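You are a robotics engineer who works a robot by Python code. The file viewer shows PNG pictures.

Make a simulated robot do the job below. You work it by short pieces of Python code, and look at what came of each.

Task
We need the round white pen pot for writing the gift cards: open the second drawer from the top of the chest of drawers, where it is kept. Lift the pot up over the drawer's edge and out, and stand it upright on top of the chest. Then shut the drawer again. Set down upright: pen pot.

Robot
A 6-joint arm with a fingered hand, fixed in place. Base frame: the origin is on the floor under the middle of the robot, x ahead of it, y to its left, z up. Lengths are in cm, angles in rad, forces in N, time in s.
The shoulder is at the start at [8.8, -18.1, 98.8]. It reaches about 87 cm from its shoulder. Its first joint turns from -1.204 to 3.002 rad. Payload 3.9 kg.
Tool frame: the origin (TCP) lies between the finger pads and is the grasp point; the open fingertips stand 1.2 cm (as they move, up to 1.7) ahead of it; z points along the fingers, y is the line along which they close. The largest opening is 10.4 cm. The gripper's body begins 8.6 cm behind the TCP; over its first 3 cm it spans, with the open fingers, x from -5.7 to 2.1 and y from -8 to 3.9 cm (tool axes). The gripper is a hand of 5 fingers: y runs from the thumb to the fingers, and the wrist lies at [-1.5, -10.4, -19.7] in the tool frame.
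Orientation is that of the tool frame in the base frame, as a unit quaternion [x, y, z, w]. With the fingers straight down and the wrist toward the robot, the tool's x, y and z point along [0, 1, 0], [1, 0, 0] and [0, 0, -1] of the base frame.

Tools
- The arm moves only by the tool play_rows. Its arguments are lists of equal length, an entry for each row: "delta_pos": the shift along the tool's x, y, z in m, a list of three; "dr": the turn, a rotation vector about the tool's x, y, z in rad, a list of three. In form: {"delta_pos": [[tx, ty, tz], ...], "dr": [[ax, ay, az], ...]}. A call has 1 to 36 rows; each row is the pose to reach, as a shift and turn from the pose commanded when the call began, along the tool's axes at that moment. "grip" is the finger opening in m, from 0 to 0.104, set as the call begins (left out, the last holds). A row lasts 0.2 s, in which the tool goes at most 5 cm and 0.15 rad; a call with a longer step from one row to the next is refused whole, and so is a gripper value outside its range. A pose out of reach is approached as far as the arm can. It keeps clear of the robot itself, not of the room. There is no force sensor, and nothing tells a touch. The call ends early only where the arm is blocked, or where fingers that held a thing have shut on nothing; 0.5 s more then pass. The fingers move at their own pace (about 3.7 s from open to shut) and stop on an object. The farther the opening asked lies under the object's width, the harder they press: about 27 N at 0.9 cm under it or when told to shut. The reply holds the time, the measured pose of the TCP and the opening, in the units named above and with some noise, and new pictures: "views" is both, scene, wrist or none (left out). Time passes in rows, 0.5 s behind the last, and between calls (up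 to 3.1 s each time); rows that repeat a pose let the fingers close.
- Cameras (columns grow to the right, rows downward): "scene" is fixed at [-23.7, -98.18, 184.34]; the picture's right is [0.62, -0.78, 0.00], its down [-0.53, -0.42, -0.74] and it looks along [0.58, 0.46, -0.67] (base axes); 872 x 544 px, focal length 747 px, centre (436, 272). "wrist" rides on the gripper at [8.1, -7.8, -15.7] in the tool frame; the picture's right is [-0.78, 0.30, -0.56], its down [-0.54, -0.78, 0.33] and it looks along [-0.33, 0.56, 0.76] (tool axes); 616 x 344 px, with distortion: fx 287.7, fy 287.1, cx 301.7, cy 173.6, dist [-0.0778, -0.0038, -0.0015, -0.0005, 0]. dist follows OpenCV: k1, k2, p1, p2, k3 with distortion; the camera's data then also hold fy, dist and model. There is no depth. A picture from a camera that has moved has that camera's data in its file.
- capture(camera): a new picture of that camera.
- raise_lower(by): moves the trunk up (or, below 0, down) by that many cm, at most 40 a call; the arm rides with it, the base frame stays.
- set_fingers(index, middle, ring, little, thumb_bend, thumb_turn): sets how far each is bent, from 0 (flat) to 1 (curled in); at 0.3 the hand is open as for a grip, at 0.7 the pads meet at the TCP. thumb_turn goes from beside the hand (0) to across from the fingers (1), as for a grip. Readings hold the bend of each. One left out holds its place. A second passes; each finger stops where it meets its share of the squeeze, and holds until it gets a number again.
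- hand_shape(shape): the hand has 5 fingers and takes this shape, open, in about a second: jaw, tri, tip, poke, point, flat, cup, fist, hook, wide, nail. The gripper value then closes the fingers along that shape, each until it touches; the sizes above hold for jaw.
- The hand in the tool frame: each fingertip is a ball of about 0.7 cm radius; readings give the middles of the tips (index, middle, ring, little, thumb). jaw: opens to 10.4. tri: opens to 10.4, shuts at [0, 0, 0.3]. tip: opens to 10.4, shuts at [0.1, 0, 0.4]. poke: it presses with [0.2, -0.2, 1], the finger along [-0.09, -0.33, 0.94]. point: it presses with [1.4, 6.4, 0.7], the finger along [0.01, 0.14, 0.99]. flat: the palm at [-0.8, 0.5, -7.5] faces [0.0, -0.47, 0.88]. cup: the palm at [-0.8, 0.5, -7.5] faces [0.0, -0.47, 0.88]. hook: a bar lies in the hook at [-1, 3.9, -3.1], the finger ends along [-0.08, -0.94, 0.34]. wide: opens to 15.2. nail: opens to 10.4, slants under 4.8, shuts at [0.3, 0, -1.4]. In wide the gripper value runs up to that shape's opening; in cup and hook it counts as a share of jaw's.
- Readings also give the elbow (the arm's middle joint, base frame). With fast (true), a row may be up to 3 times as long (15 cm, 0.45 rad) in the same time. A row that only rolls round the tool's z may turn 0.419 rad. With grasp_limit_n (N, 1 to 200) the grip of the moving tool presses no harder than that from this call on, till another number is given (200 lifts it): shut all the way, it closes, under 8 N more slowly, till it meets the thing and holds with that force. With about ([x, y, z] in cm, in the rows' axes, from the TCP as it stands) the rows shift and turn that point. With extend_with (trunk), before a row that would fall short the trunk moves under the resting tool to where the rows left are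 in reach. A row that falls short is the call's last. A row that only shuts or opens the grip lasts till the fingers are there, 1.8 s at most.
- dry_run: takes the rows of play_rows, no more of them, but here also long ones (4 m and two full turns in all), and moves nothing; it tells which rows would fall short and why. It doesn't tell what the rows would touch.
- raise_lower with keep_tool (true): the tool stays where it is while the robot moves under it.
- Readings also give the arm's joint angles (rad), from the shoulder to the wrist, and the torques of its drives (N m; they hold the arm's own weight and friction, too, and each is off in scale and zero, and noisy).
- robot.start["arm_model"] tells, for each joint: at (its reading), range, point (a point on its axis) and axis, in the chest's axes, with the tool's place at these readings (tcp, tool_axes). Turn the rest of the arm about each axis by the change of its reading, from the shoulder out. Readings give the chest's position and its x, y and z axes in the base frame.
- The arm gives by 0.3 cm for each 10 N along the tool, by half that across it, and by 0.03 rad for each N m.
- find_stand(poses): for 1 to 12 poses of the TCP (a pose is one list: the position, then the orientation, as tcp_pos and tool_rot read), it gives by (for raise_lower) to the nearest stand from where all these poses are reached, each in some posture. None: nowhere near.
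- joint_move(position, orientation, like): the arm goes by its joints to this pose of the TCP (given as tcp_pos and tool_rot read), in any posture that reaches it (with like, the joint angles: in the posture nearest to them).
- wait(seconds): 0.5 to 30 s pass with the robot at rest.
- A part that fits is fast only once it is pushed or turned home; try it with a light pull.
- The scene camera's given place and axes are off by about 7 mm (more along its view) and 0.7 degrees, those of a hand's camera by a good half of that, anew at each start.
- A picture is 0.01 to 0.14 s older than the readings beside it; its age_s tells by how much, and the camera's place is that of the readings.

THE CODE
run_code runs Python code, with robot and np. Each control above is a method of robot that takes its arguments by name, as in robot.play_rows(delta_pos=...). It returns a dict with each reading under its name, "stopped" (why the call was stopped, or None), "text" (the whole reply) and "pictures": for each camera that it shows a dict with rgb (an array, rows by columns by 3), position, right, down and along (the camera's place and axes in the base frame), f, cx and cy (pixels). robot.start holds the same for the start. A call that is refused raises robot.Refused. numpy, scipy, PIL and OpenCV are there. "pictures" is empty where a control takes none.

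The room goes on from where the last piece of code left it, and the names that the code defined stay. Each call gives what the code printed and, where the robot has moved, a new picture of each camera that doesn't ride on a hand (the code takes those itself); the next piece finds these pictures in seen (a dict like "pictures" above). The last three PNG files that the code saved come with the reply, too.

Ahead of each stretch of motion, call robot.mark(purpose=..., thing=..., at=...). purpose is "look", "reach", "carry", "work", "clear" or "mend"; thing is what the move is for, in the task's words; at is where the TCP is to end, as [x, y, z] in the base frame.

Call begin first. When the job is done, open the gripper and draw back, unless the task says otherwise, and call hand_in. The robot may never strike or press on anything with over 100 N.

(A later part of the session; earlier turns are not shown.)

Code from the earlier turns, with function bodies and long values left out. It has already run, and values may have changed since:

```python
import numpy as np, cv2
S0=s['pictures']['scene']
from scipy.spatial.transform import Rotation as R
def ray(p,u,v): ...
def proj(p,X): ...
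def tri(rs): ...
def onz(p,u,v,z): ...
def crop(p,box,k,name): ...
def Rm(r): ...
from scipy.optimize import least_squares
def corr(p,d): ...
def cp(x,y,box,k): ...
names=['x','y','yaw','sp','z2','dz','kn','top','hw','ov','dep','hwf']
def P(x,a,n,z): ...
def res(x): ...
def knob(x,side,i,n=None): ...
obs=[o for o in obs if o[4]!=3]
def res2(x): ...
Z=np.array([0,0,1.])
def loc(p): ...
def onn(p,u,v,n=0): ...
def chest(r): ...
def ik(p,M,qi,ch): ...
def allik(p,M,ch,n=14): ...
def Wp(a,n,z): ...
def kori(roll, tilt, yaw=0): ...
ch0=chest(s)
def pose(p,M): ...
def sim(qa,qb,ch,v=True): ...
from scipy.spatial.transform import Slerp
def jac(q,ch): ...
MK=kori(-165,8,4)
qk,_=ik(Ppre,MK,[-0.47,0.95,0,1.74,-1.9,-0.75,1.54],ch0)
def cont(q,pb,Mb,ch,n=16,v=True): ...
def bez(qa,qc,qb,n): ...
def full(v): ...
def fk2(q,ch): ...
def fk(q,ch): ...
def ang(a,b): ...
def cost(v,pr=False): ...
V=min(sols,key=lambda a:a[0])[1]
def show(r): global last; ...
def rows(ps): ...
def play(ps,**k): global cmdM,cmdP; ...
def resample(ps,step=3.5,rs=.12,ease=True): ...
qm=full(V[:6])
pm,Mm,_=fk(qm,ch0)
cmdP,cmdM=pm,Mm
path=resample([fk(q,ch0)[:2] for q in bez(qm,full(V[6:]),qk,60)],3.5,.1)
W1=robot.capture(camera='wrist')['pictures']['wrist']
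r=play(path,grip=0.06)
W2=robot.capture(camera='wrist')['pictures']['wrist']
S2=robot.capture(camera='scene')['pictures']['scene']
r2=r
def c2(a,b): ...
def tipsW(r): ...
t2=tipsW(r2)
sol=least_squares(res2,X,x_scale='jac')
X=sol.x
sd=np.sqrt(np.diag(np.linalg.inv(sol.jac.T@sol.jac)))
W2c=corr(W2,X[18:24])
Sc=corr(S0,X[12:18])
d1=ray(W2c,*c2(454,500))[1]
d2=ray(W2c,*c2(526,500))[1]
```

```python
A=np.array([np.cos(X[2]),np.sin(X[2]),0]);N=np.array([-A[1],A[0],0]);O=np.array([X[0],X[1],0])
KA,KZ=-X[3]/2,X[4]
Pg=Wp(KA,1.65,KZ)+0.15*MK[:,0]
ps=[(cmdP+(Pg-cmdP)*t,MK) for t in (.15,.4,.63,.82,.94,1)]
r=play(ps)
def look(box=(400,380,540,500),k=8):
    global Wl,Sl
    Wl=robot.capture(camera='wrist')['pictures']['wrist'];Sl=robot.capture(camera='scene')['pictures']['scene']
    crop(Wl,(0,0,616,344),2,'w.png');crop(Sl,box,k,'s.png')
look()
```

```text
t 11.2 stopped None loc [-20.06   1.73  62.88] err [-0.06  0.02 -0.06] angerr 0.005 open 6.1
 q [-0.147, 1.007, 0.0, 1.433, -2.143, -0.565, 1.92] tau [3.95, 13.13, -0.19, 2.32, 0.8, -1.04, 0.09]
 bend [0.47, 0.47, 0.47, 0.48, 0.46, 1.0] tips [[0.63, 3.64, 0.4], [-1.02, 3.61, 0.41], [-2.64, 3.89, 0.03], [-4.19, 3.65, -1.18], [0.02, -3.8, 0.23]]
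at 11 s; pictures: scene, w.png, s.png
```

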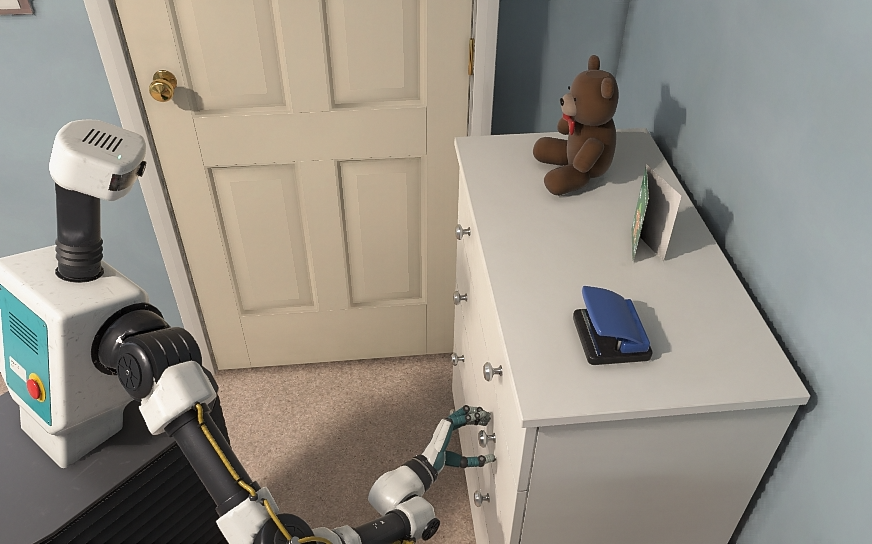

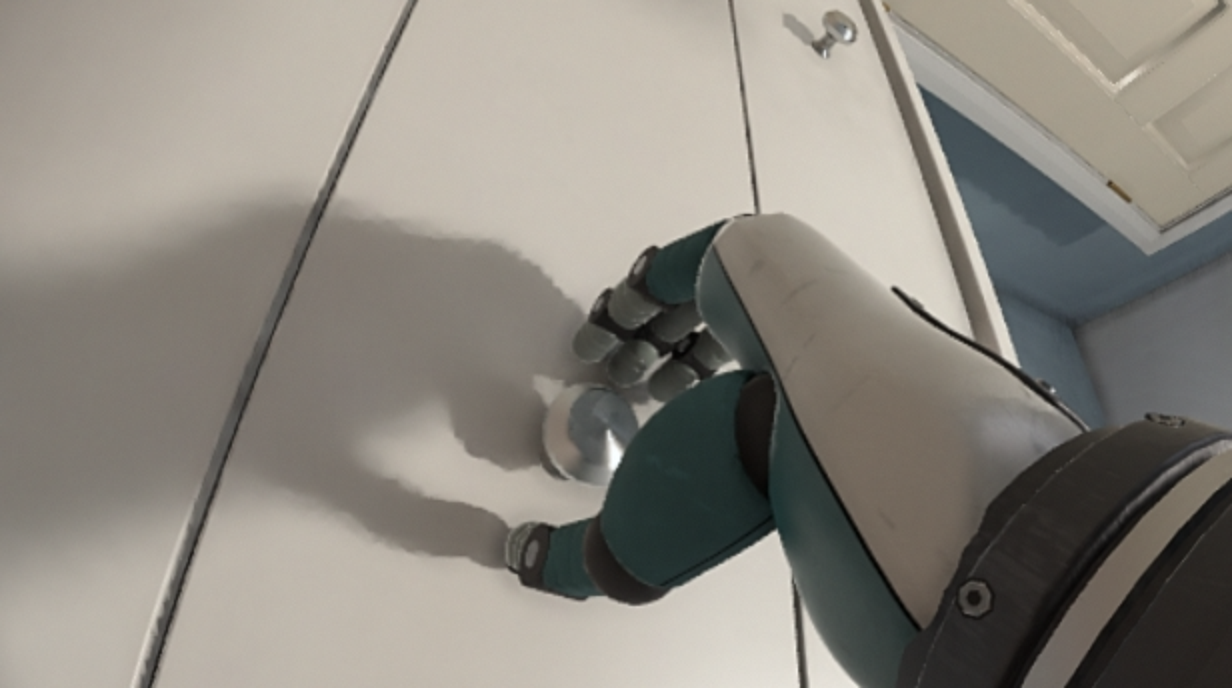

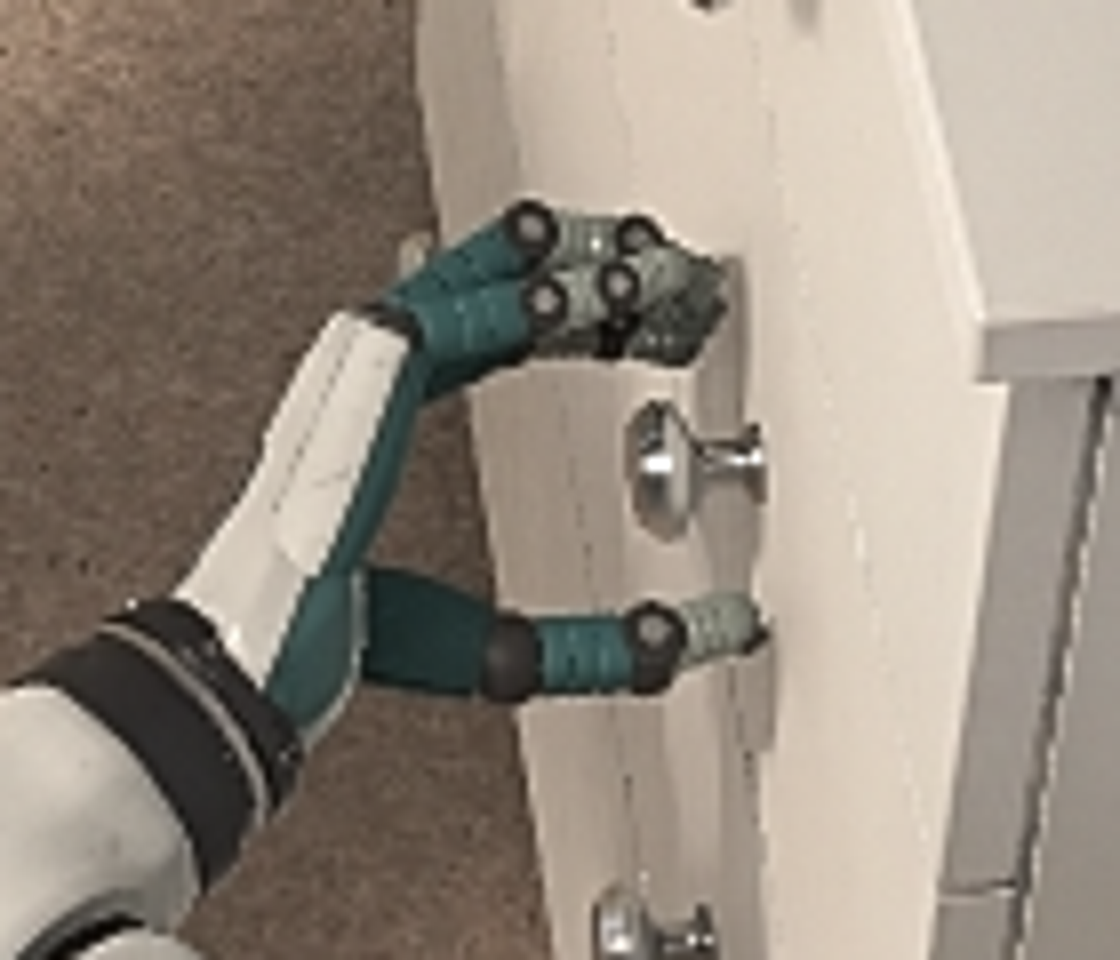

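```python
r=play([(cmdP,cmdM)],grip=0.012)
look()
print(robot.dry_run(**rows([(cmdP+N*d,cmdM) for d in range(2,37,2)]))['text'])
```

```text
t 12.6 stopped None loc [-20.19   1.42  62.73] err [ 0.07 -0.29 -0.21] angerr 0.008 open 1.93
 q [-0.143, 1.009, 0.0, 1.426, -2.145, -0.562, 1.923] tau [3.31, 12.04, -0.29, 5.41, 0.28, -1.44, 0.09]
 bend [0.63, 0.66, 0.67, 0.67, 0.62, 1.0] tips [[0.65, 1.7, 0.46], [-1.09, 1.38, 0.37], [-2.72, 1.11, 0.14], [-4.28, 1.32, -1.25], [-0.1, -1.53, 0.25]]
would fall short: row 18 (row 18: the arm would meet the robot's body; short by 1.0 cm and 0.0 rad; the last pose is in reach with the trunk moved by -10.0 cm; with extend_with the robot looks for a place from which the rows are in reach)
fingertips at the last pose, as now bent (base frame): [[27.4, -24.6, 62.6], [27.0, -25.2, 64.3], [26.5, -25.8, 65.8], [25.5, -25.3, 67.5], [25.0, -26.9, 62.6]]
at 13 s; pictures: scene, w.png, s.png
```

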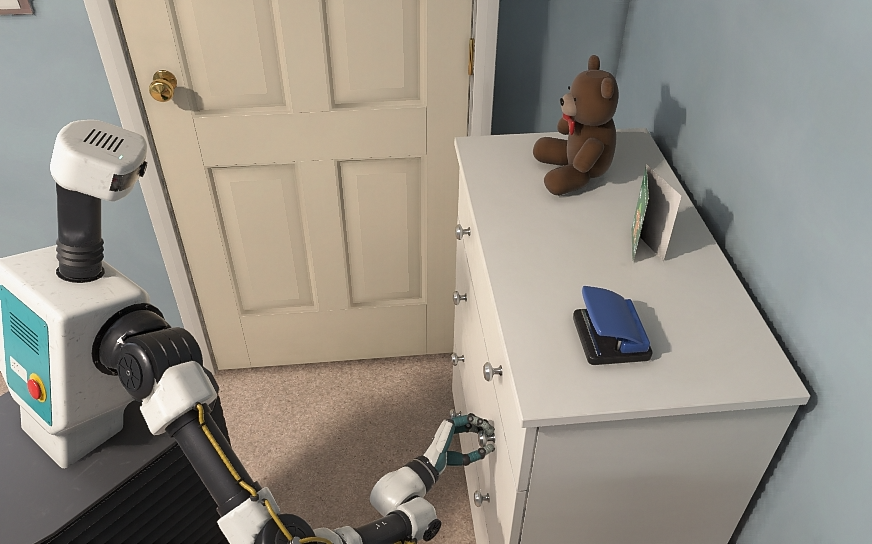

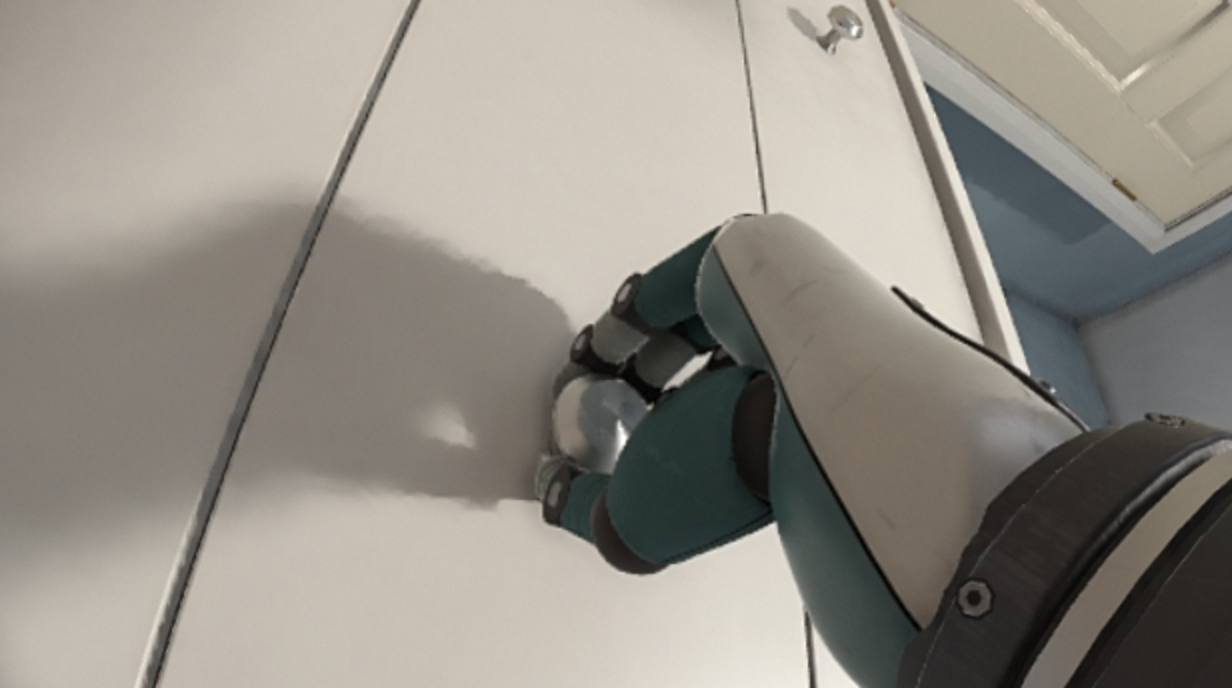

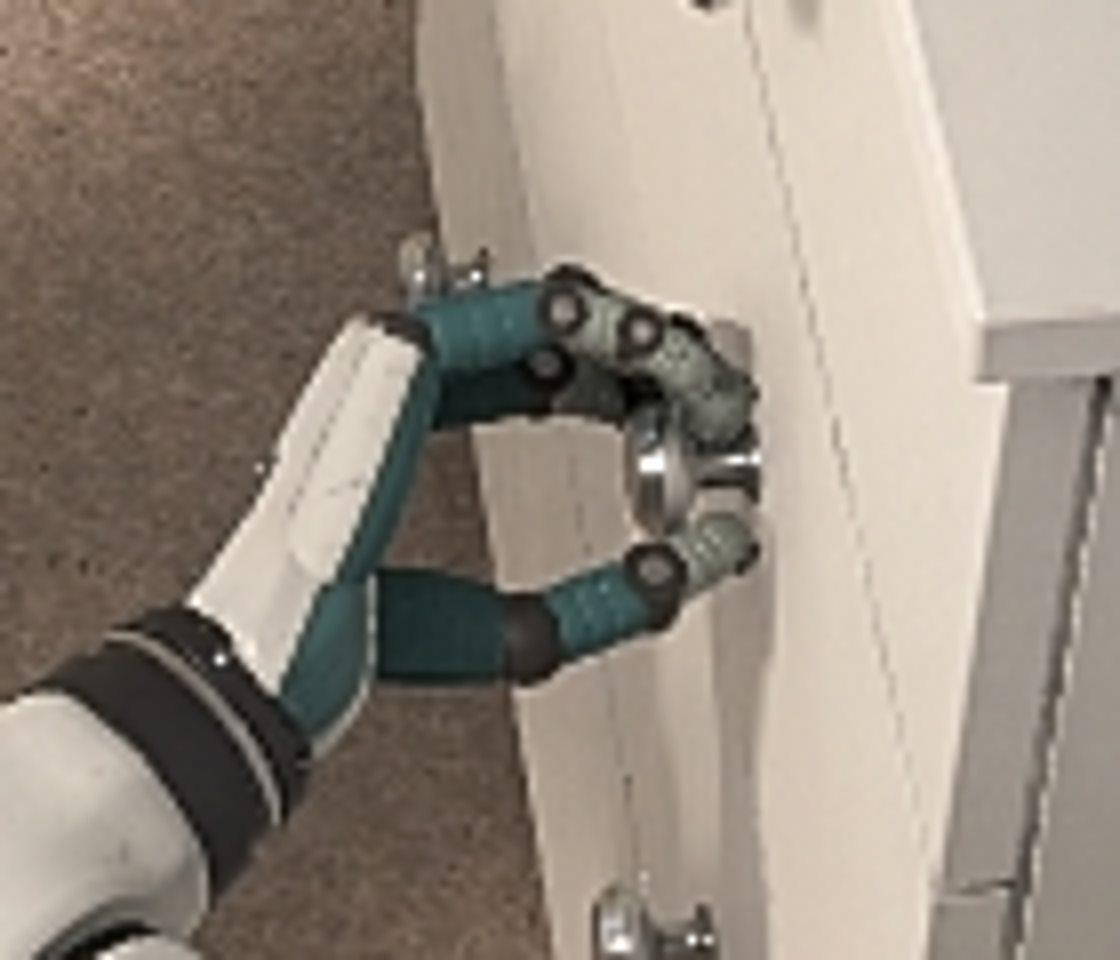

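```python
def smooth(n):
    t=np.arange(1,n+1)/n;return .5-.5*np.cos(np.pi*t)
robot.mark(purpose='work',thing='second drawer from the top',at=(Pg+N*23).tolist())
r=play([(Pg+N*23*t,MK) for t in smooth(16)])
look((300,220,560,544),4)
```

```text
t 16.5 stopped None loc [-20.25  24.66  62.84] err [-0.14 -0.16 -0.1 ] angerr 0.005 open 1.81
 q [-0.648, 0.754, 0.0, 1.937, -2.018, -0.794, 1.393] tau [-1.55, 5.91, -0.49, 7.79, -0.5, -1.23, 0.06]
 bend [0.64, 0.66, 0.69, 0.67, 0.62, 1.0] tips [[0.56, 1.5, 0.48], [-1.13, 1.29, 0.32], [-2.72, 1.05, -0.06], [-4.28, 1.32, -1.25], [-0.13, -1.71, 0.21]]
at 17 s; pictures: scene, w.png, s.png
```

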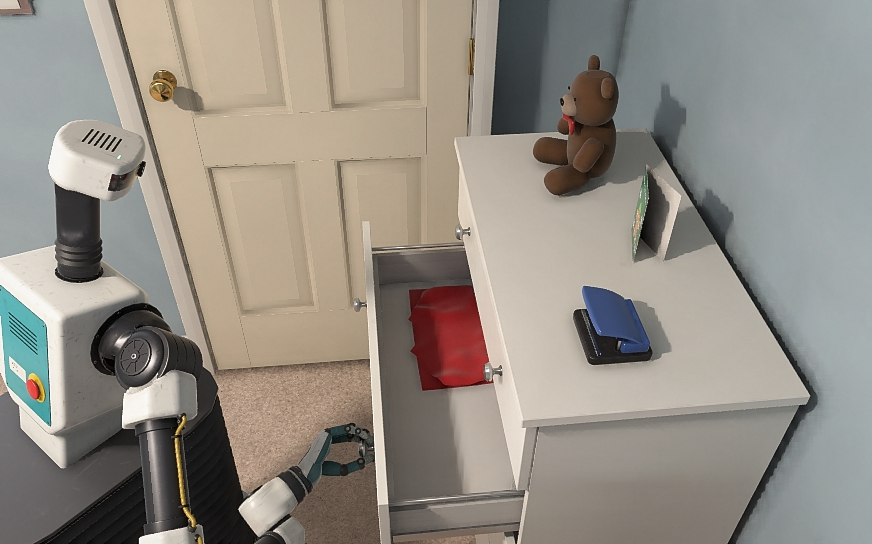

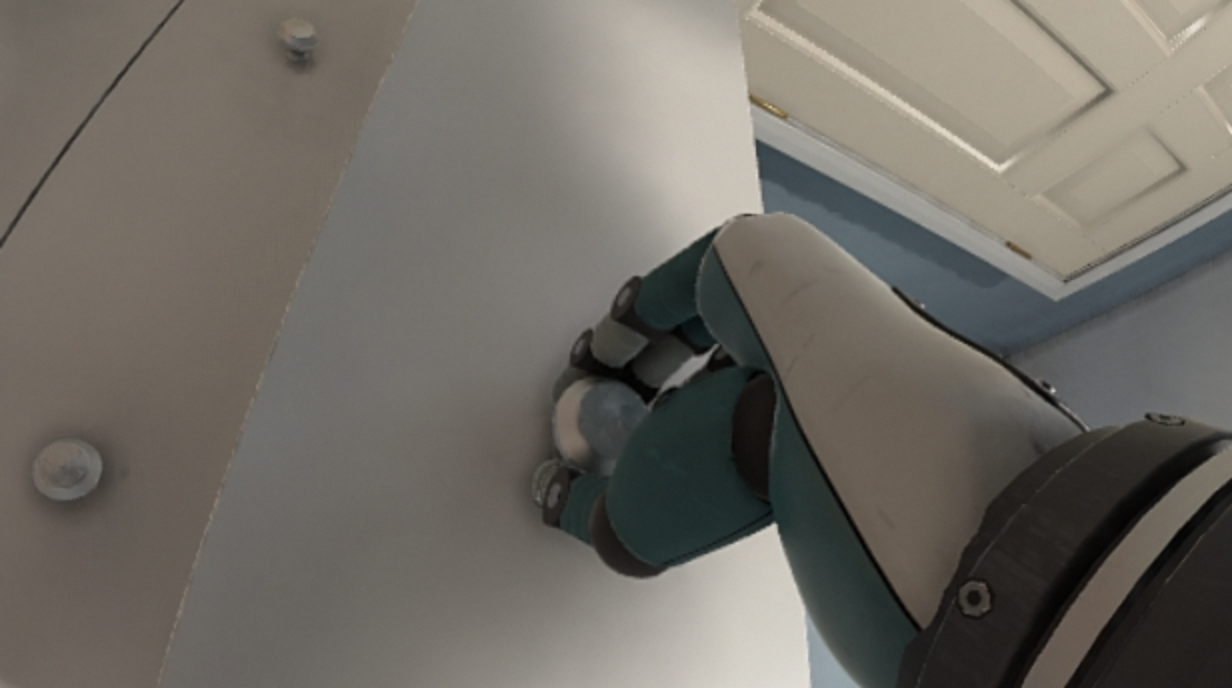

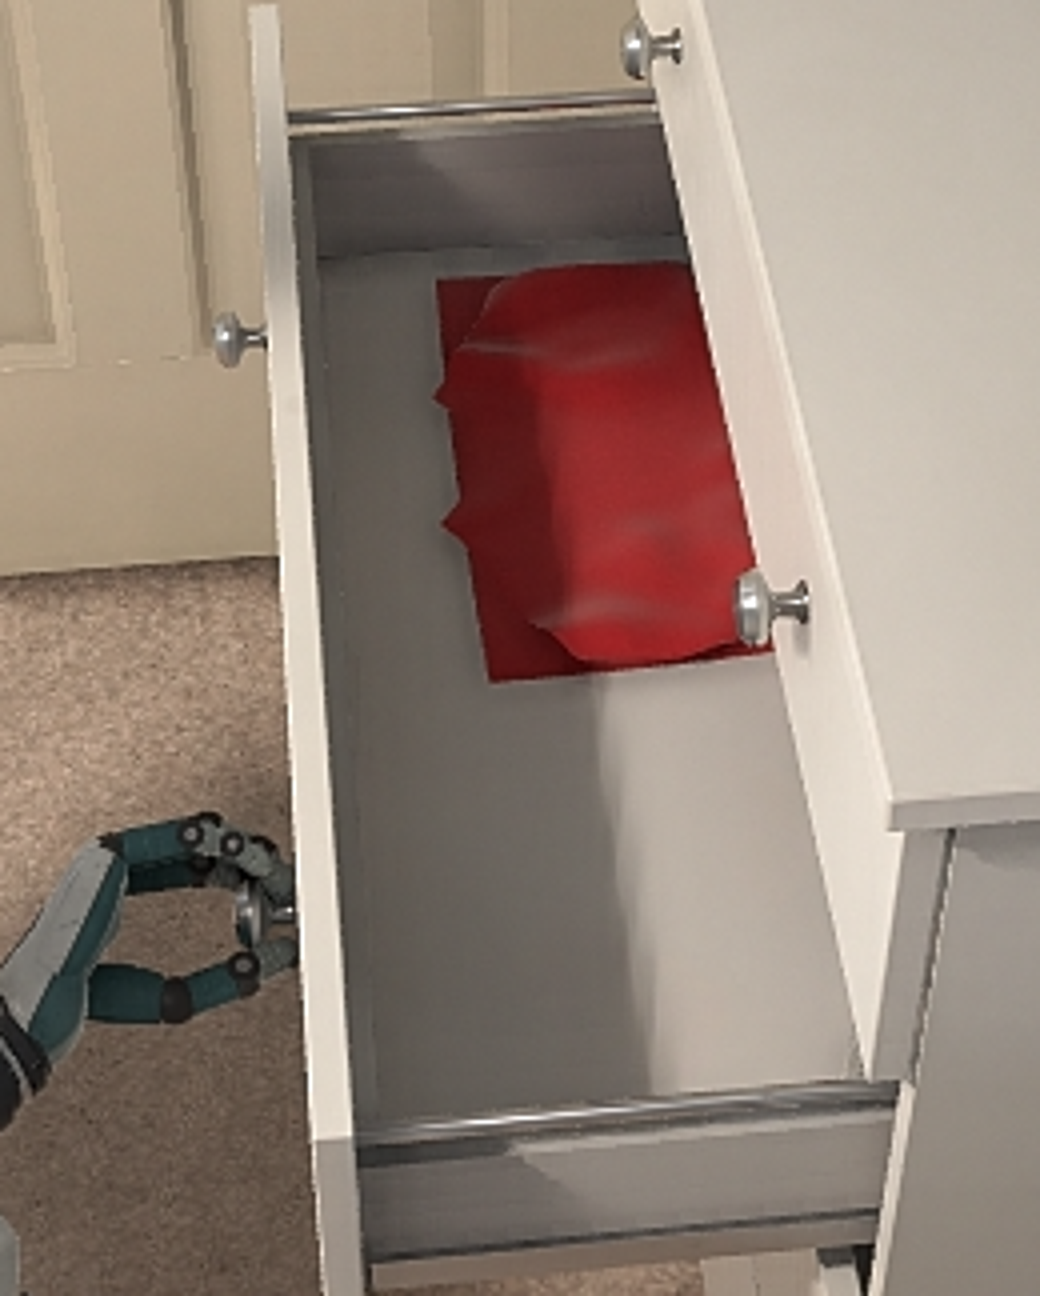

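```python
for z in (55,65,75):print(loc(onz(Sc,218,390,z)),loc(onz(Sc,228,440,z)))
for ori in [(-165,8,4),(-165,15,6),(-165,20,8),(-165,15,12),(-165,22,14),(-165,28,8),(-180,22,8),(-150,22,8)]:
    Me=kori(*ori);sl=Slerp([0,1],R.from_matrix([MK,Me]))
    ds=np.arange(24,43)
    print(ori,robot.dry_run(**rows([(Pg+N*d,sl(min(1,(d-23)/10)).as_matrix()) for d in ds]))['text'].split('\n')[0][:170])
crop(Sl,(470,370,560,510),8,'s.png')
```

```text
[ 4.4  57.24 55.  ] [-9.33 53.72 55.  ]
[-4.15 54.48 65.  ] [-16.82  51.23  65.  ]
[-12.7   51.71  75.  ] [-24.31  48.74  75.  ]
(-165, 8, 4) would fall short: row 13, 14, 15, 16, 17, 18, 19 (row 13: the arm would meet the robot's body; short by 1.0 cm and 0.0 rad; no clear posture reaches the last pose from he
(-165, 15, 6) would fall short: row 14, 15, 16, 17, 18, 19 (row 14: the arm would meet the robot's body; short by 0.9 cm and 0.0 rad; no clear posture reaches the last pose from here; 
(-165, 20, 8) would fall short: row 16, 17, 18, 19 (row 16: the arm would meet the robot's body; short by 0.7 cm and 0.0 rad; no clear posture reaches the last pose from here; it does 
(-165, 15, 12) would fall short: row 17, 18, 19 (row 17: the arm would meet the robot's body; short by 1.1 cm and 0.0 rad; no clear posture reaches the last pose from here; it does with
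(-165, 22, 14) would fall short: row 17, 18, 19 (row 17: the arm would meet the robot's body; short by 0.7 cm and 0.0 rad; no clear posture reaches the last pose from here; it does with
(-165, 28, 8) would fall short: row 17, 18, 19 (row 17: the arm would meet the robot's body; short by 0.7 cm and 0.0 rad; no clear posture reaches the last pose from here; it does with
(-180, 22, 8) would fall short: row 17, 18, 19 (row 17: the arm would meet the robot's body; short by 1.1 cm and 0.0 rad; no clear posture reaches the last pose from here; with extend_
(-150, 22, 8) would fall short: row 14, 15, 16, 17, 18, 19 (row 14: the arm would meet the robot's body; short by 1.1 cm and 0.0 rad; no clear posture reaches the last pose from here;
at 17 s; pictures: scene, s.png
```

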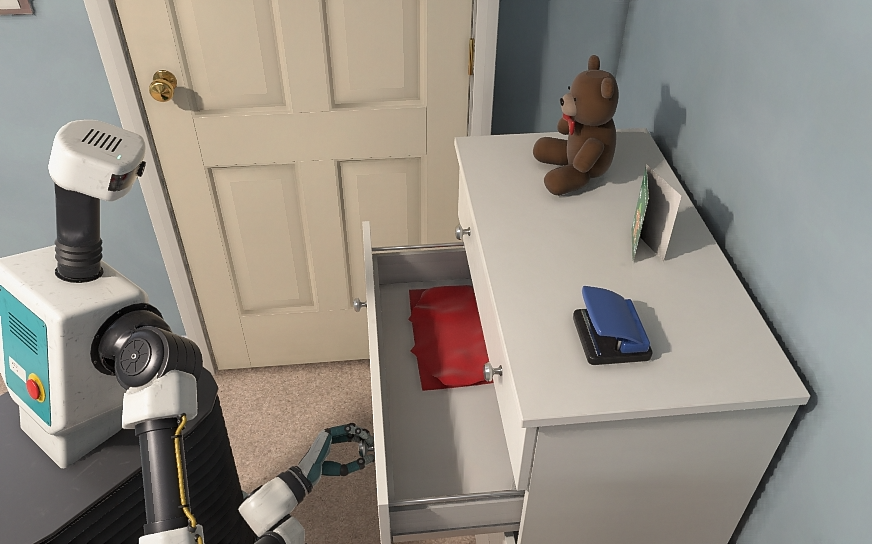

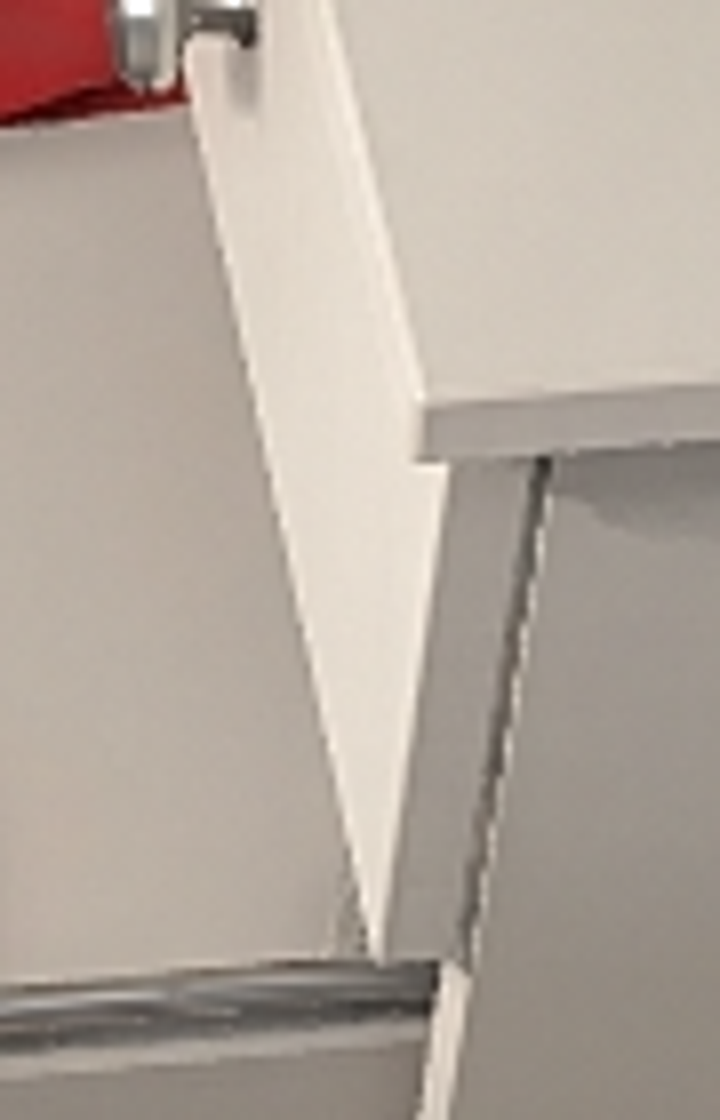

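```python
robot.mark(purpose='work',thing='second drawer from the top',at=(Pg+N*31).tolist())
r=play([(Pg+N*(23+8*t),MK) for t in smooth(9)])
look((300,220,560,544),4)
```

```text
t 18.9 stopped None loc [-20.2   32.7   62.84] err [-0.14 -0.1  -0.1 ] angerr 0.006 open 1.78
 q [-0.766, 0.539, 0.0, 2.032, -2.255, -0.777, 1.412] tau [-4.76, 2.62, -0.5, 8.41, -0.82, -1.18, 0.18]
 bend [0.64, 0.67, 0.67, 0.67, 0.62, 1.0] tips [[0.56, 1.5, 0.48], [-1.13, 1.29, 0.32], [-2.7, 1.09, -0.03], [-4.28, 1.32, -1.25], [-0.02, -1.7, 0.21]]
at 19 s; pictures: scene, w.png, s.png
```

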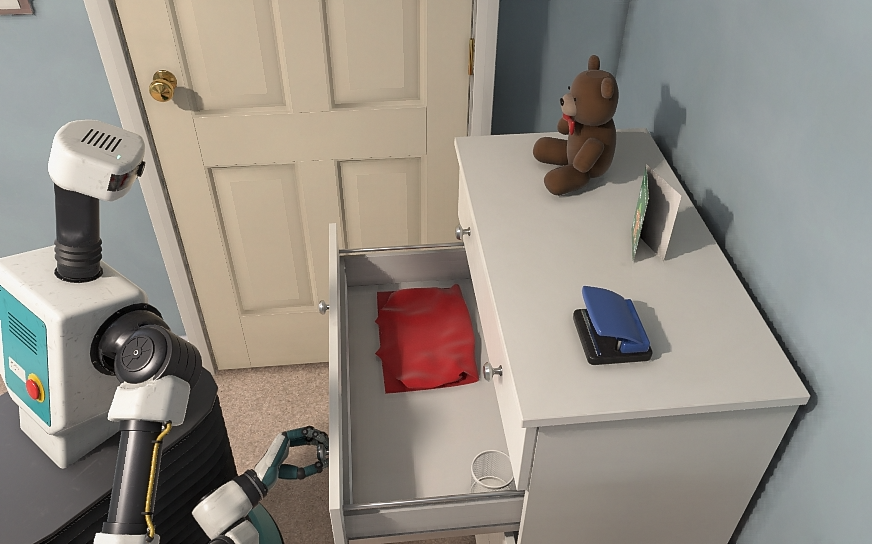

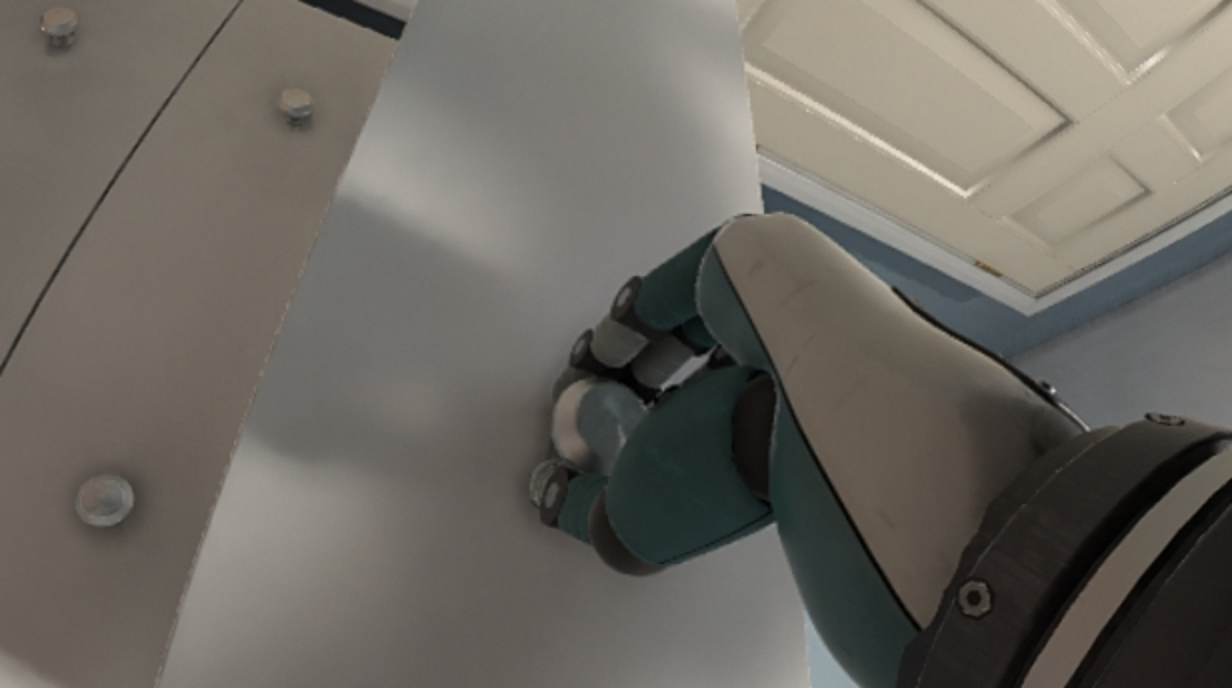

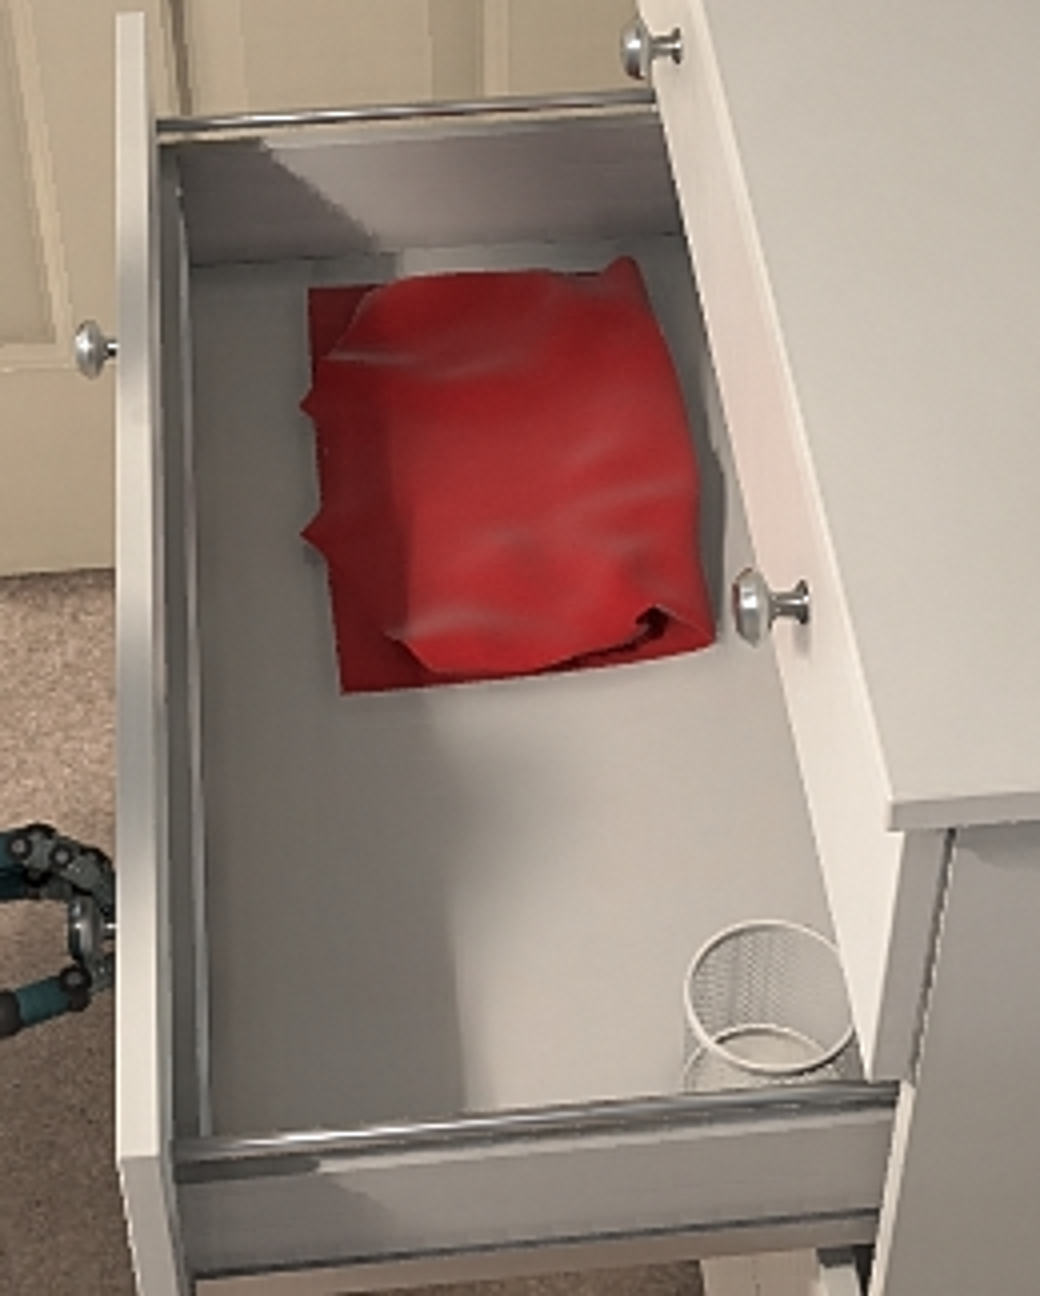

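```python
S3=Sl
crop(Sl,(460,440,530,510),14,'s.png')
def c4(a,b): return cp(a,b,(300,220),4)
def ona(p,u,v,a):
    o,d=ray(p,u,v);return o+d*(a-(o-O)@A)/(d@A)
for a in (34,35,36): print('floor',loc(ona(Sc,*c4(400,251),a)),'far side top',loc(ona(Sc,*c4(400,138),a)),'rail',loc(ona(Sc,*c4(400,111),a)),'near rail',loc(ona(Sc,*c4(500,1122),-a)))
print('front top',loc(onn(Sc,*c4(121,1158),31)),loc(onn(Sc,*c4(117,15),31)))
for z in (55,57,59,64,66,68):
    print(z,[loc(onz(Sc,*c4(a,b),z))[:2] for a,b in ([(686,995),(858,995),(770,920),(772,1074)] if z>60 else [(757,1025),(686,1088),(826,1075)])])
```

```text
floor [34.   14.89 56.51] far side top [34.   14.65 65.88] rail [34.   14.59 68.03] near rail [-34.    15.    65.71]
floor [35.   14.85 55.6 ] far side top [35.   14.6  65.04] rail [35.   14.54 67.2 ] near rail [-35.    15.09  67.35]
floor [36.   14.8  54.69] far side top [36.   14.55 64.19] rail [36.   14.49 66.37] near rail [-36.    15.18  68.99]
front top [-39.54  31.    74.74] [34.53 31.   76.29]
55 [array([-23.39,   1.13]), array([-26.56,   5.17]), array([-26.55,  -1.8 ])]
57 [array([-24.68,   1.45]), array([-27.79,   5.42]), array([-27.78,  -1.44])]
59 [array([-25.96,   1.76]), array([-29.02,   5.67]), array([-29.02,  -1.08])]
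64 [array([-27.21,   5.6 ]), array([-28.05,  -2.43]), array([-23.49,   1.  ]), array([-31.79,   2.27])]
66 [array([-28.53,   5.86]), array([-29.35,  -2.03]), array([-24.86,   1.34]), array([-33.03,   2.59])]
68 [array([-29.84,   6.12]), array([-30.65,  -1.64]), array([-26.24,   1.68]), array([-34.27,   2.91])]
at 19 s; pictures: s.png
```

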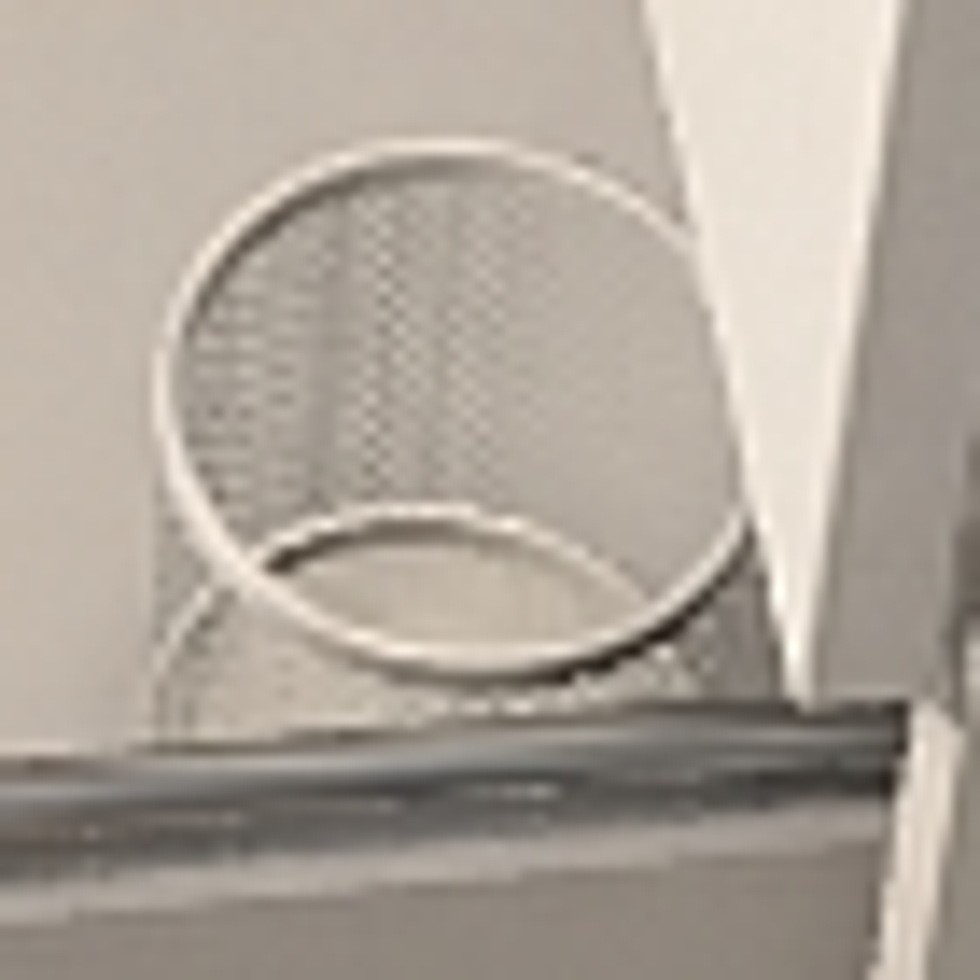

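```python
def pori(yaw,ty,tx=0):
    # yaw 0: y along +A, x along +N, z down; yaw<0 turns y toward the chest. ty: wrist leans toward +x of tool; tx: wrist leans toward -y
    M=np.stack([N,A,-Z],1)
    return R.from_rotvec(Z*np.radians(yaw)).as_matrix()@M@R.from_rotvec([0,-np.radians(ty),0]).as_matrix()@R.from_rotvec([-np.radians(tx),0,0]).as_matrix()
print(ang(pori(0,30),kori(180,60)))
for yaw in (-10,-25,-45,-65,-90):
  for ty in (0,15,30,45):
    M=pori(yaw,ty);p=Wp(-28.3,5.2,63.5)
    b=robot.find_stand(poses=[pose(p,M)])['by']
    qq=[q for q in allik(p,M,ch0,8) if q[5]<0]
    print(yaw,ty,b,'wrist',loc(p+M@[-1.5,-10.4,-19.7]),[(q,round(fk2(q,ch0)[3],2)) for q in qq])
```

```text
0.0
-10 0 10.0 wrist [-38.8    5.53  83.2 ] []
-10 15 10.0 wrist [-37.91  10.6   82.92] []
-10 30 10.0 wrist [-37.06  15.43  81.31] []
-10 45 10.0 wrist [-36.31  19.68  78.49] []
-25 0 10.0 wrist [-38.36   8.24  83.2 ] []
-25 15 10.0 wrist [-36.18  12.9   82.92] []
-25 30 10.0 wrist [-34.11  17.35  81.31] []
-25 45 10.0 wrist [-32.29  21.26  78.49] []
-45 0 10.0 wrist [-36.71  11.49  83.2 ] []
-45 15 10.0 wrist [-33.07  15.13  82.92] []
-45 30 10.0 wrist [-29.61  18.6   81.31] []
-45 45 10.0 wrist [-26.55  21.65  78.49] []
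-65 0 10.0 wrist [-34.05  13.99  83.2 ] []
-65 15 10.0 wrist [-29.39  16.17  82.92] []
-65 30 0.0 wrist [-24.95  18.24  81.31] [(array([-0.2 ,  1.24,  0.  ,  2.  ,  0.2 , -1.21,  0.92]), np.float64(-0.06))]
-65 45 0.0 wrist [-21.03  20.06  78.49] [(array([ 0.11,  0.73,  0.  ,  1.91, -0.24, -1.41,  0.35]), np.float64(-0.54))]
-90 0 10.0 wrist [-29.8  15.6  83.2] []
-90 15 0.0 wrist [-24.65  15.6   82.92] [(array([-0.05,  1.18,  0.  ,  1.97,  0.38, -1.38,  1.21]), np.float64(-0.14))]
-90 30 0.0 wrist [-19.75  15.6   81.31] [(array([ 0.29,  0.72,  0.  ,  1.82, -0.08, -1.67,  0.66]), np.float64(-0.64))]
-90 45 0.0 wrist [-15.43  15.6   78.49] [(array([ 0.42,  0.51,  0.  ,  1.65, -0.46, -1.68,  0.4 ]), np.float64(-0.99))]
at 19 s; pictures: scene
```

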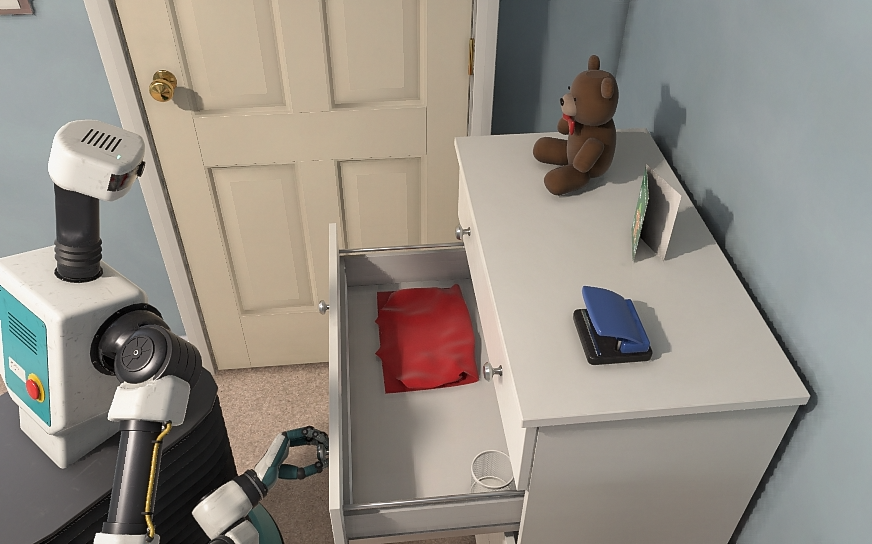

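```python
Me=kori(-167,15,10);sl=Slerp([0,1],R.from_matrix([MK,Me]))
def pullpose(d): return (Pg+N*d,sl(np.clip((d-31)/5,0,1)).as_matrix())
robot.mark(purpose='work',thing='second drawer from the top',at=(Pg+N*36).tolist())
r=play([pullpose(d) for d in (31.5,32.3,33.1,33.7,34.1)])
lag=(cmdP-np.array(r['tcp_pos']))@N;print('lag',lag)
if lag<0.2 and not r['stopped'] and r['opening']<2.05:
    r=play([pullpose(d) for d in (34.6,35.1,35.6,36)])
    lag=(cmdP-np.array(r['tcp_pos']))@N;print('lag',lag)
look((280,220,540,544),4)
```

```text
t 20.1 stopped None loc [-20.3   35.53  62.72] err [-0.02 -0.36 -0.22] angerr 0.007 open 1.77
 q [-0.853, 0.557, 0.0, 2.087, -2.288, -0.737, 1.44] tau [-6.17, 2.59, -0.36, 7.13, -0.53, -0.61, 0.29]
 bend [0.63, 0.66, 0.69, 0.67, 0.62, 1.0] tips [[0.64, 1.59, 0.42], [-1.18, 1.28, 0.29], [-2.7, 0.98, -0.13], [-4.28, 1.32, -1.25], [-0.02, -1.7, 0.21]]
lag 0.24218441494373258
at 20 s; pictures: scene, w.png, s.png
```

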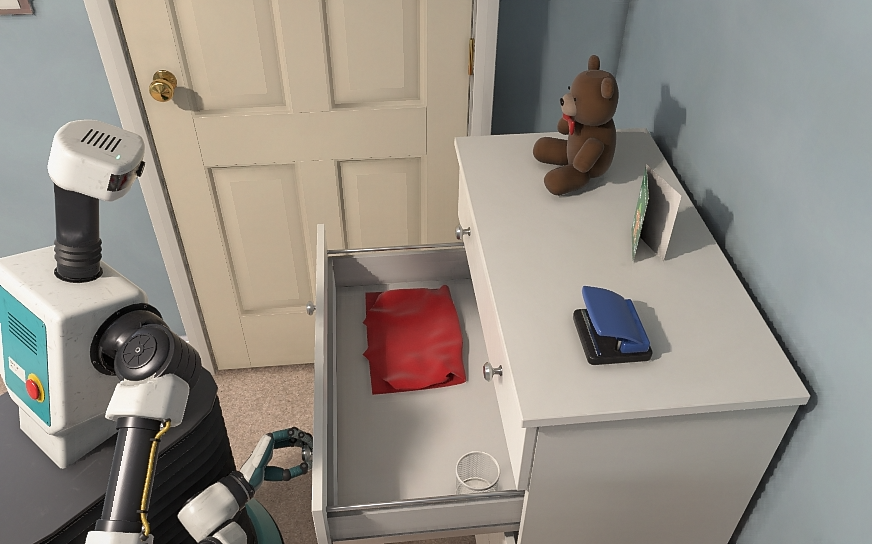

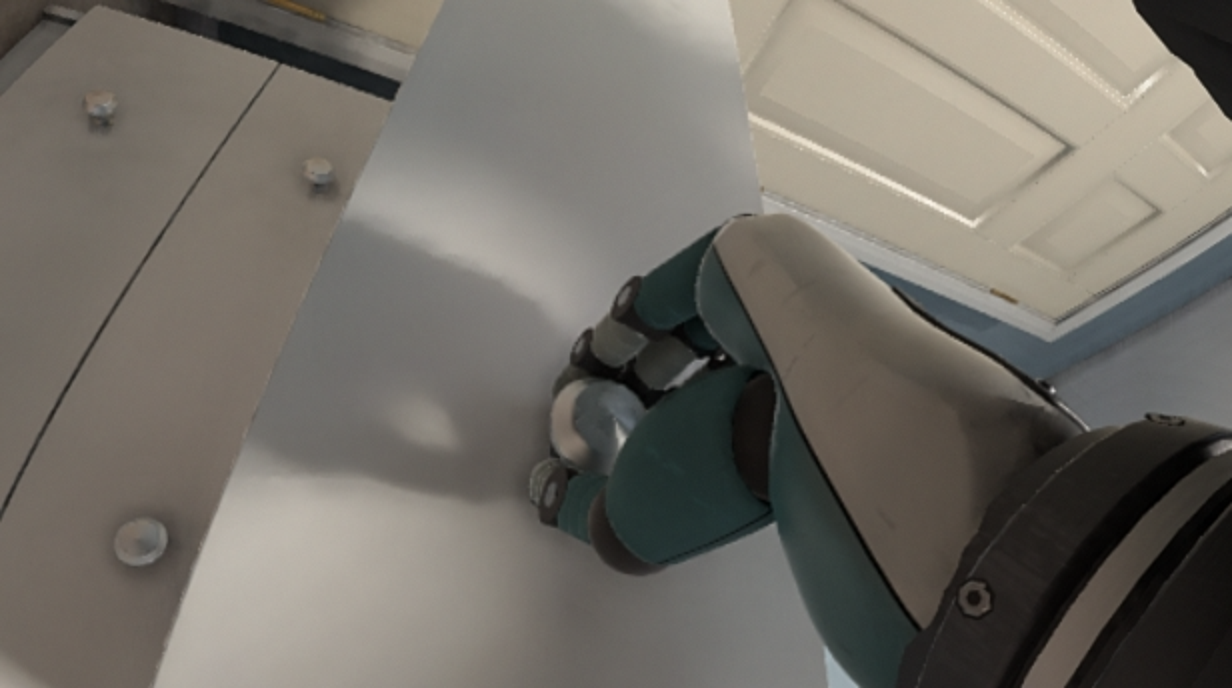

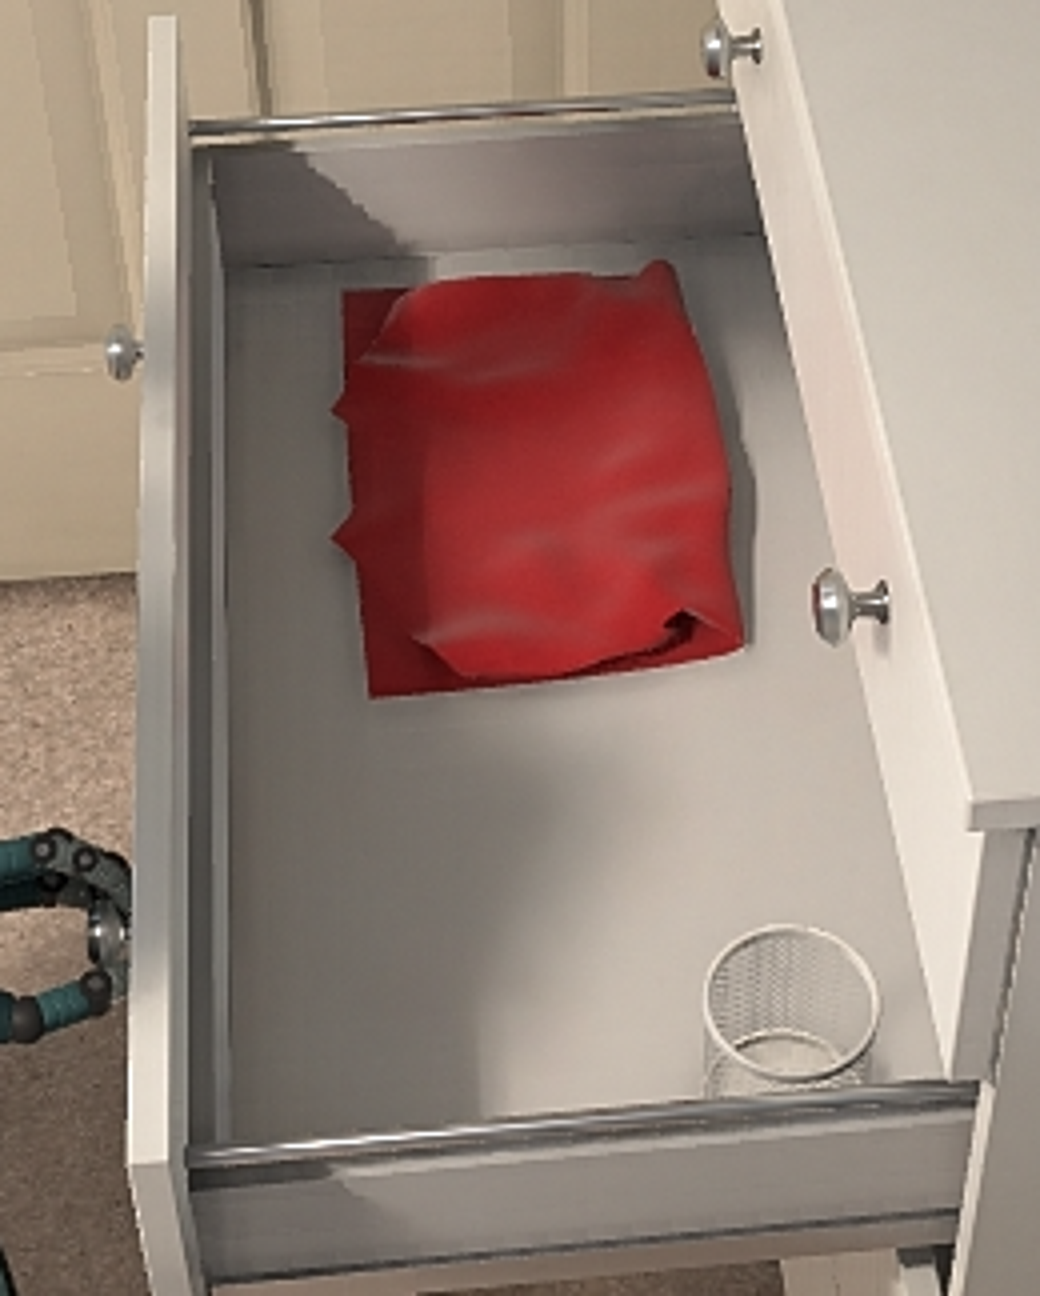

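```python
r=play([pullpose(d) for d in (34.5,34.8,35.1)])
lag=(cmdP-np.array(r['tcp_pos']))@N;print('lag',lag)
Sprev=Sl
look((280,220,540,544),4)
```

```text
t 21.0 stopped None loc [-20.22  35.81  62.9 ] err [ 0.54 -0.81 -0.04] angerr 0.010 open 1.77
 q [-0.873, 0.574, 0.0, 2.105, -2.272, -0.721, 1.445] tau [-11.56, 1.88, -0.44, 8.42, -2.99, 0.96, 0.5]
 bend [0.63, 0.66, 0.68, 0.67, 0.62, 1.0] tips [[0.54, 1.62, 0.47], [-1.08, 1.25, 0.27], [-2.72, 1.12, 0.0], [-4.28, 1.32, -1.25], [-0.13, -1.82, 0.33]]
lag 0.9589588879104306
at 21 s; pictures: scene, w.png, s.png
```

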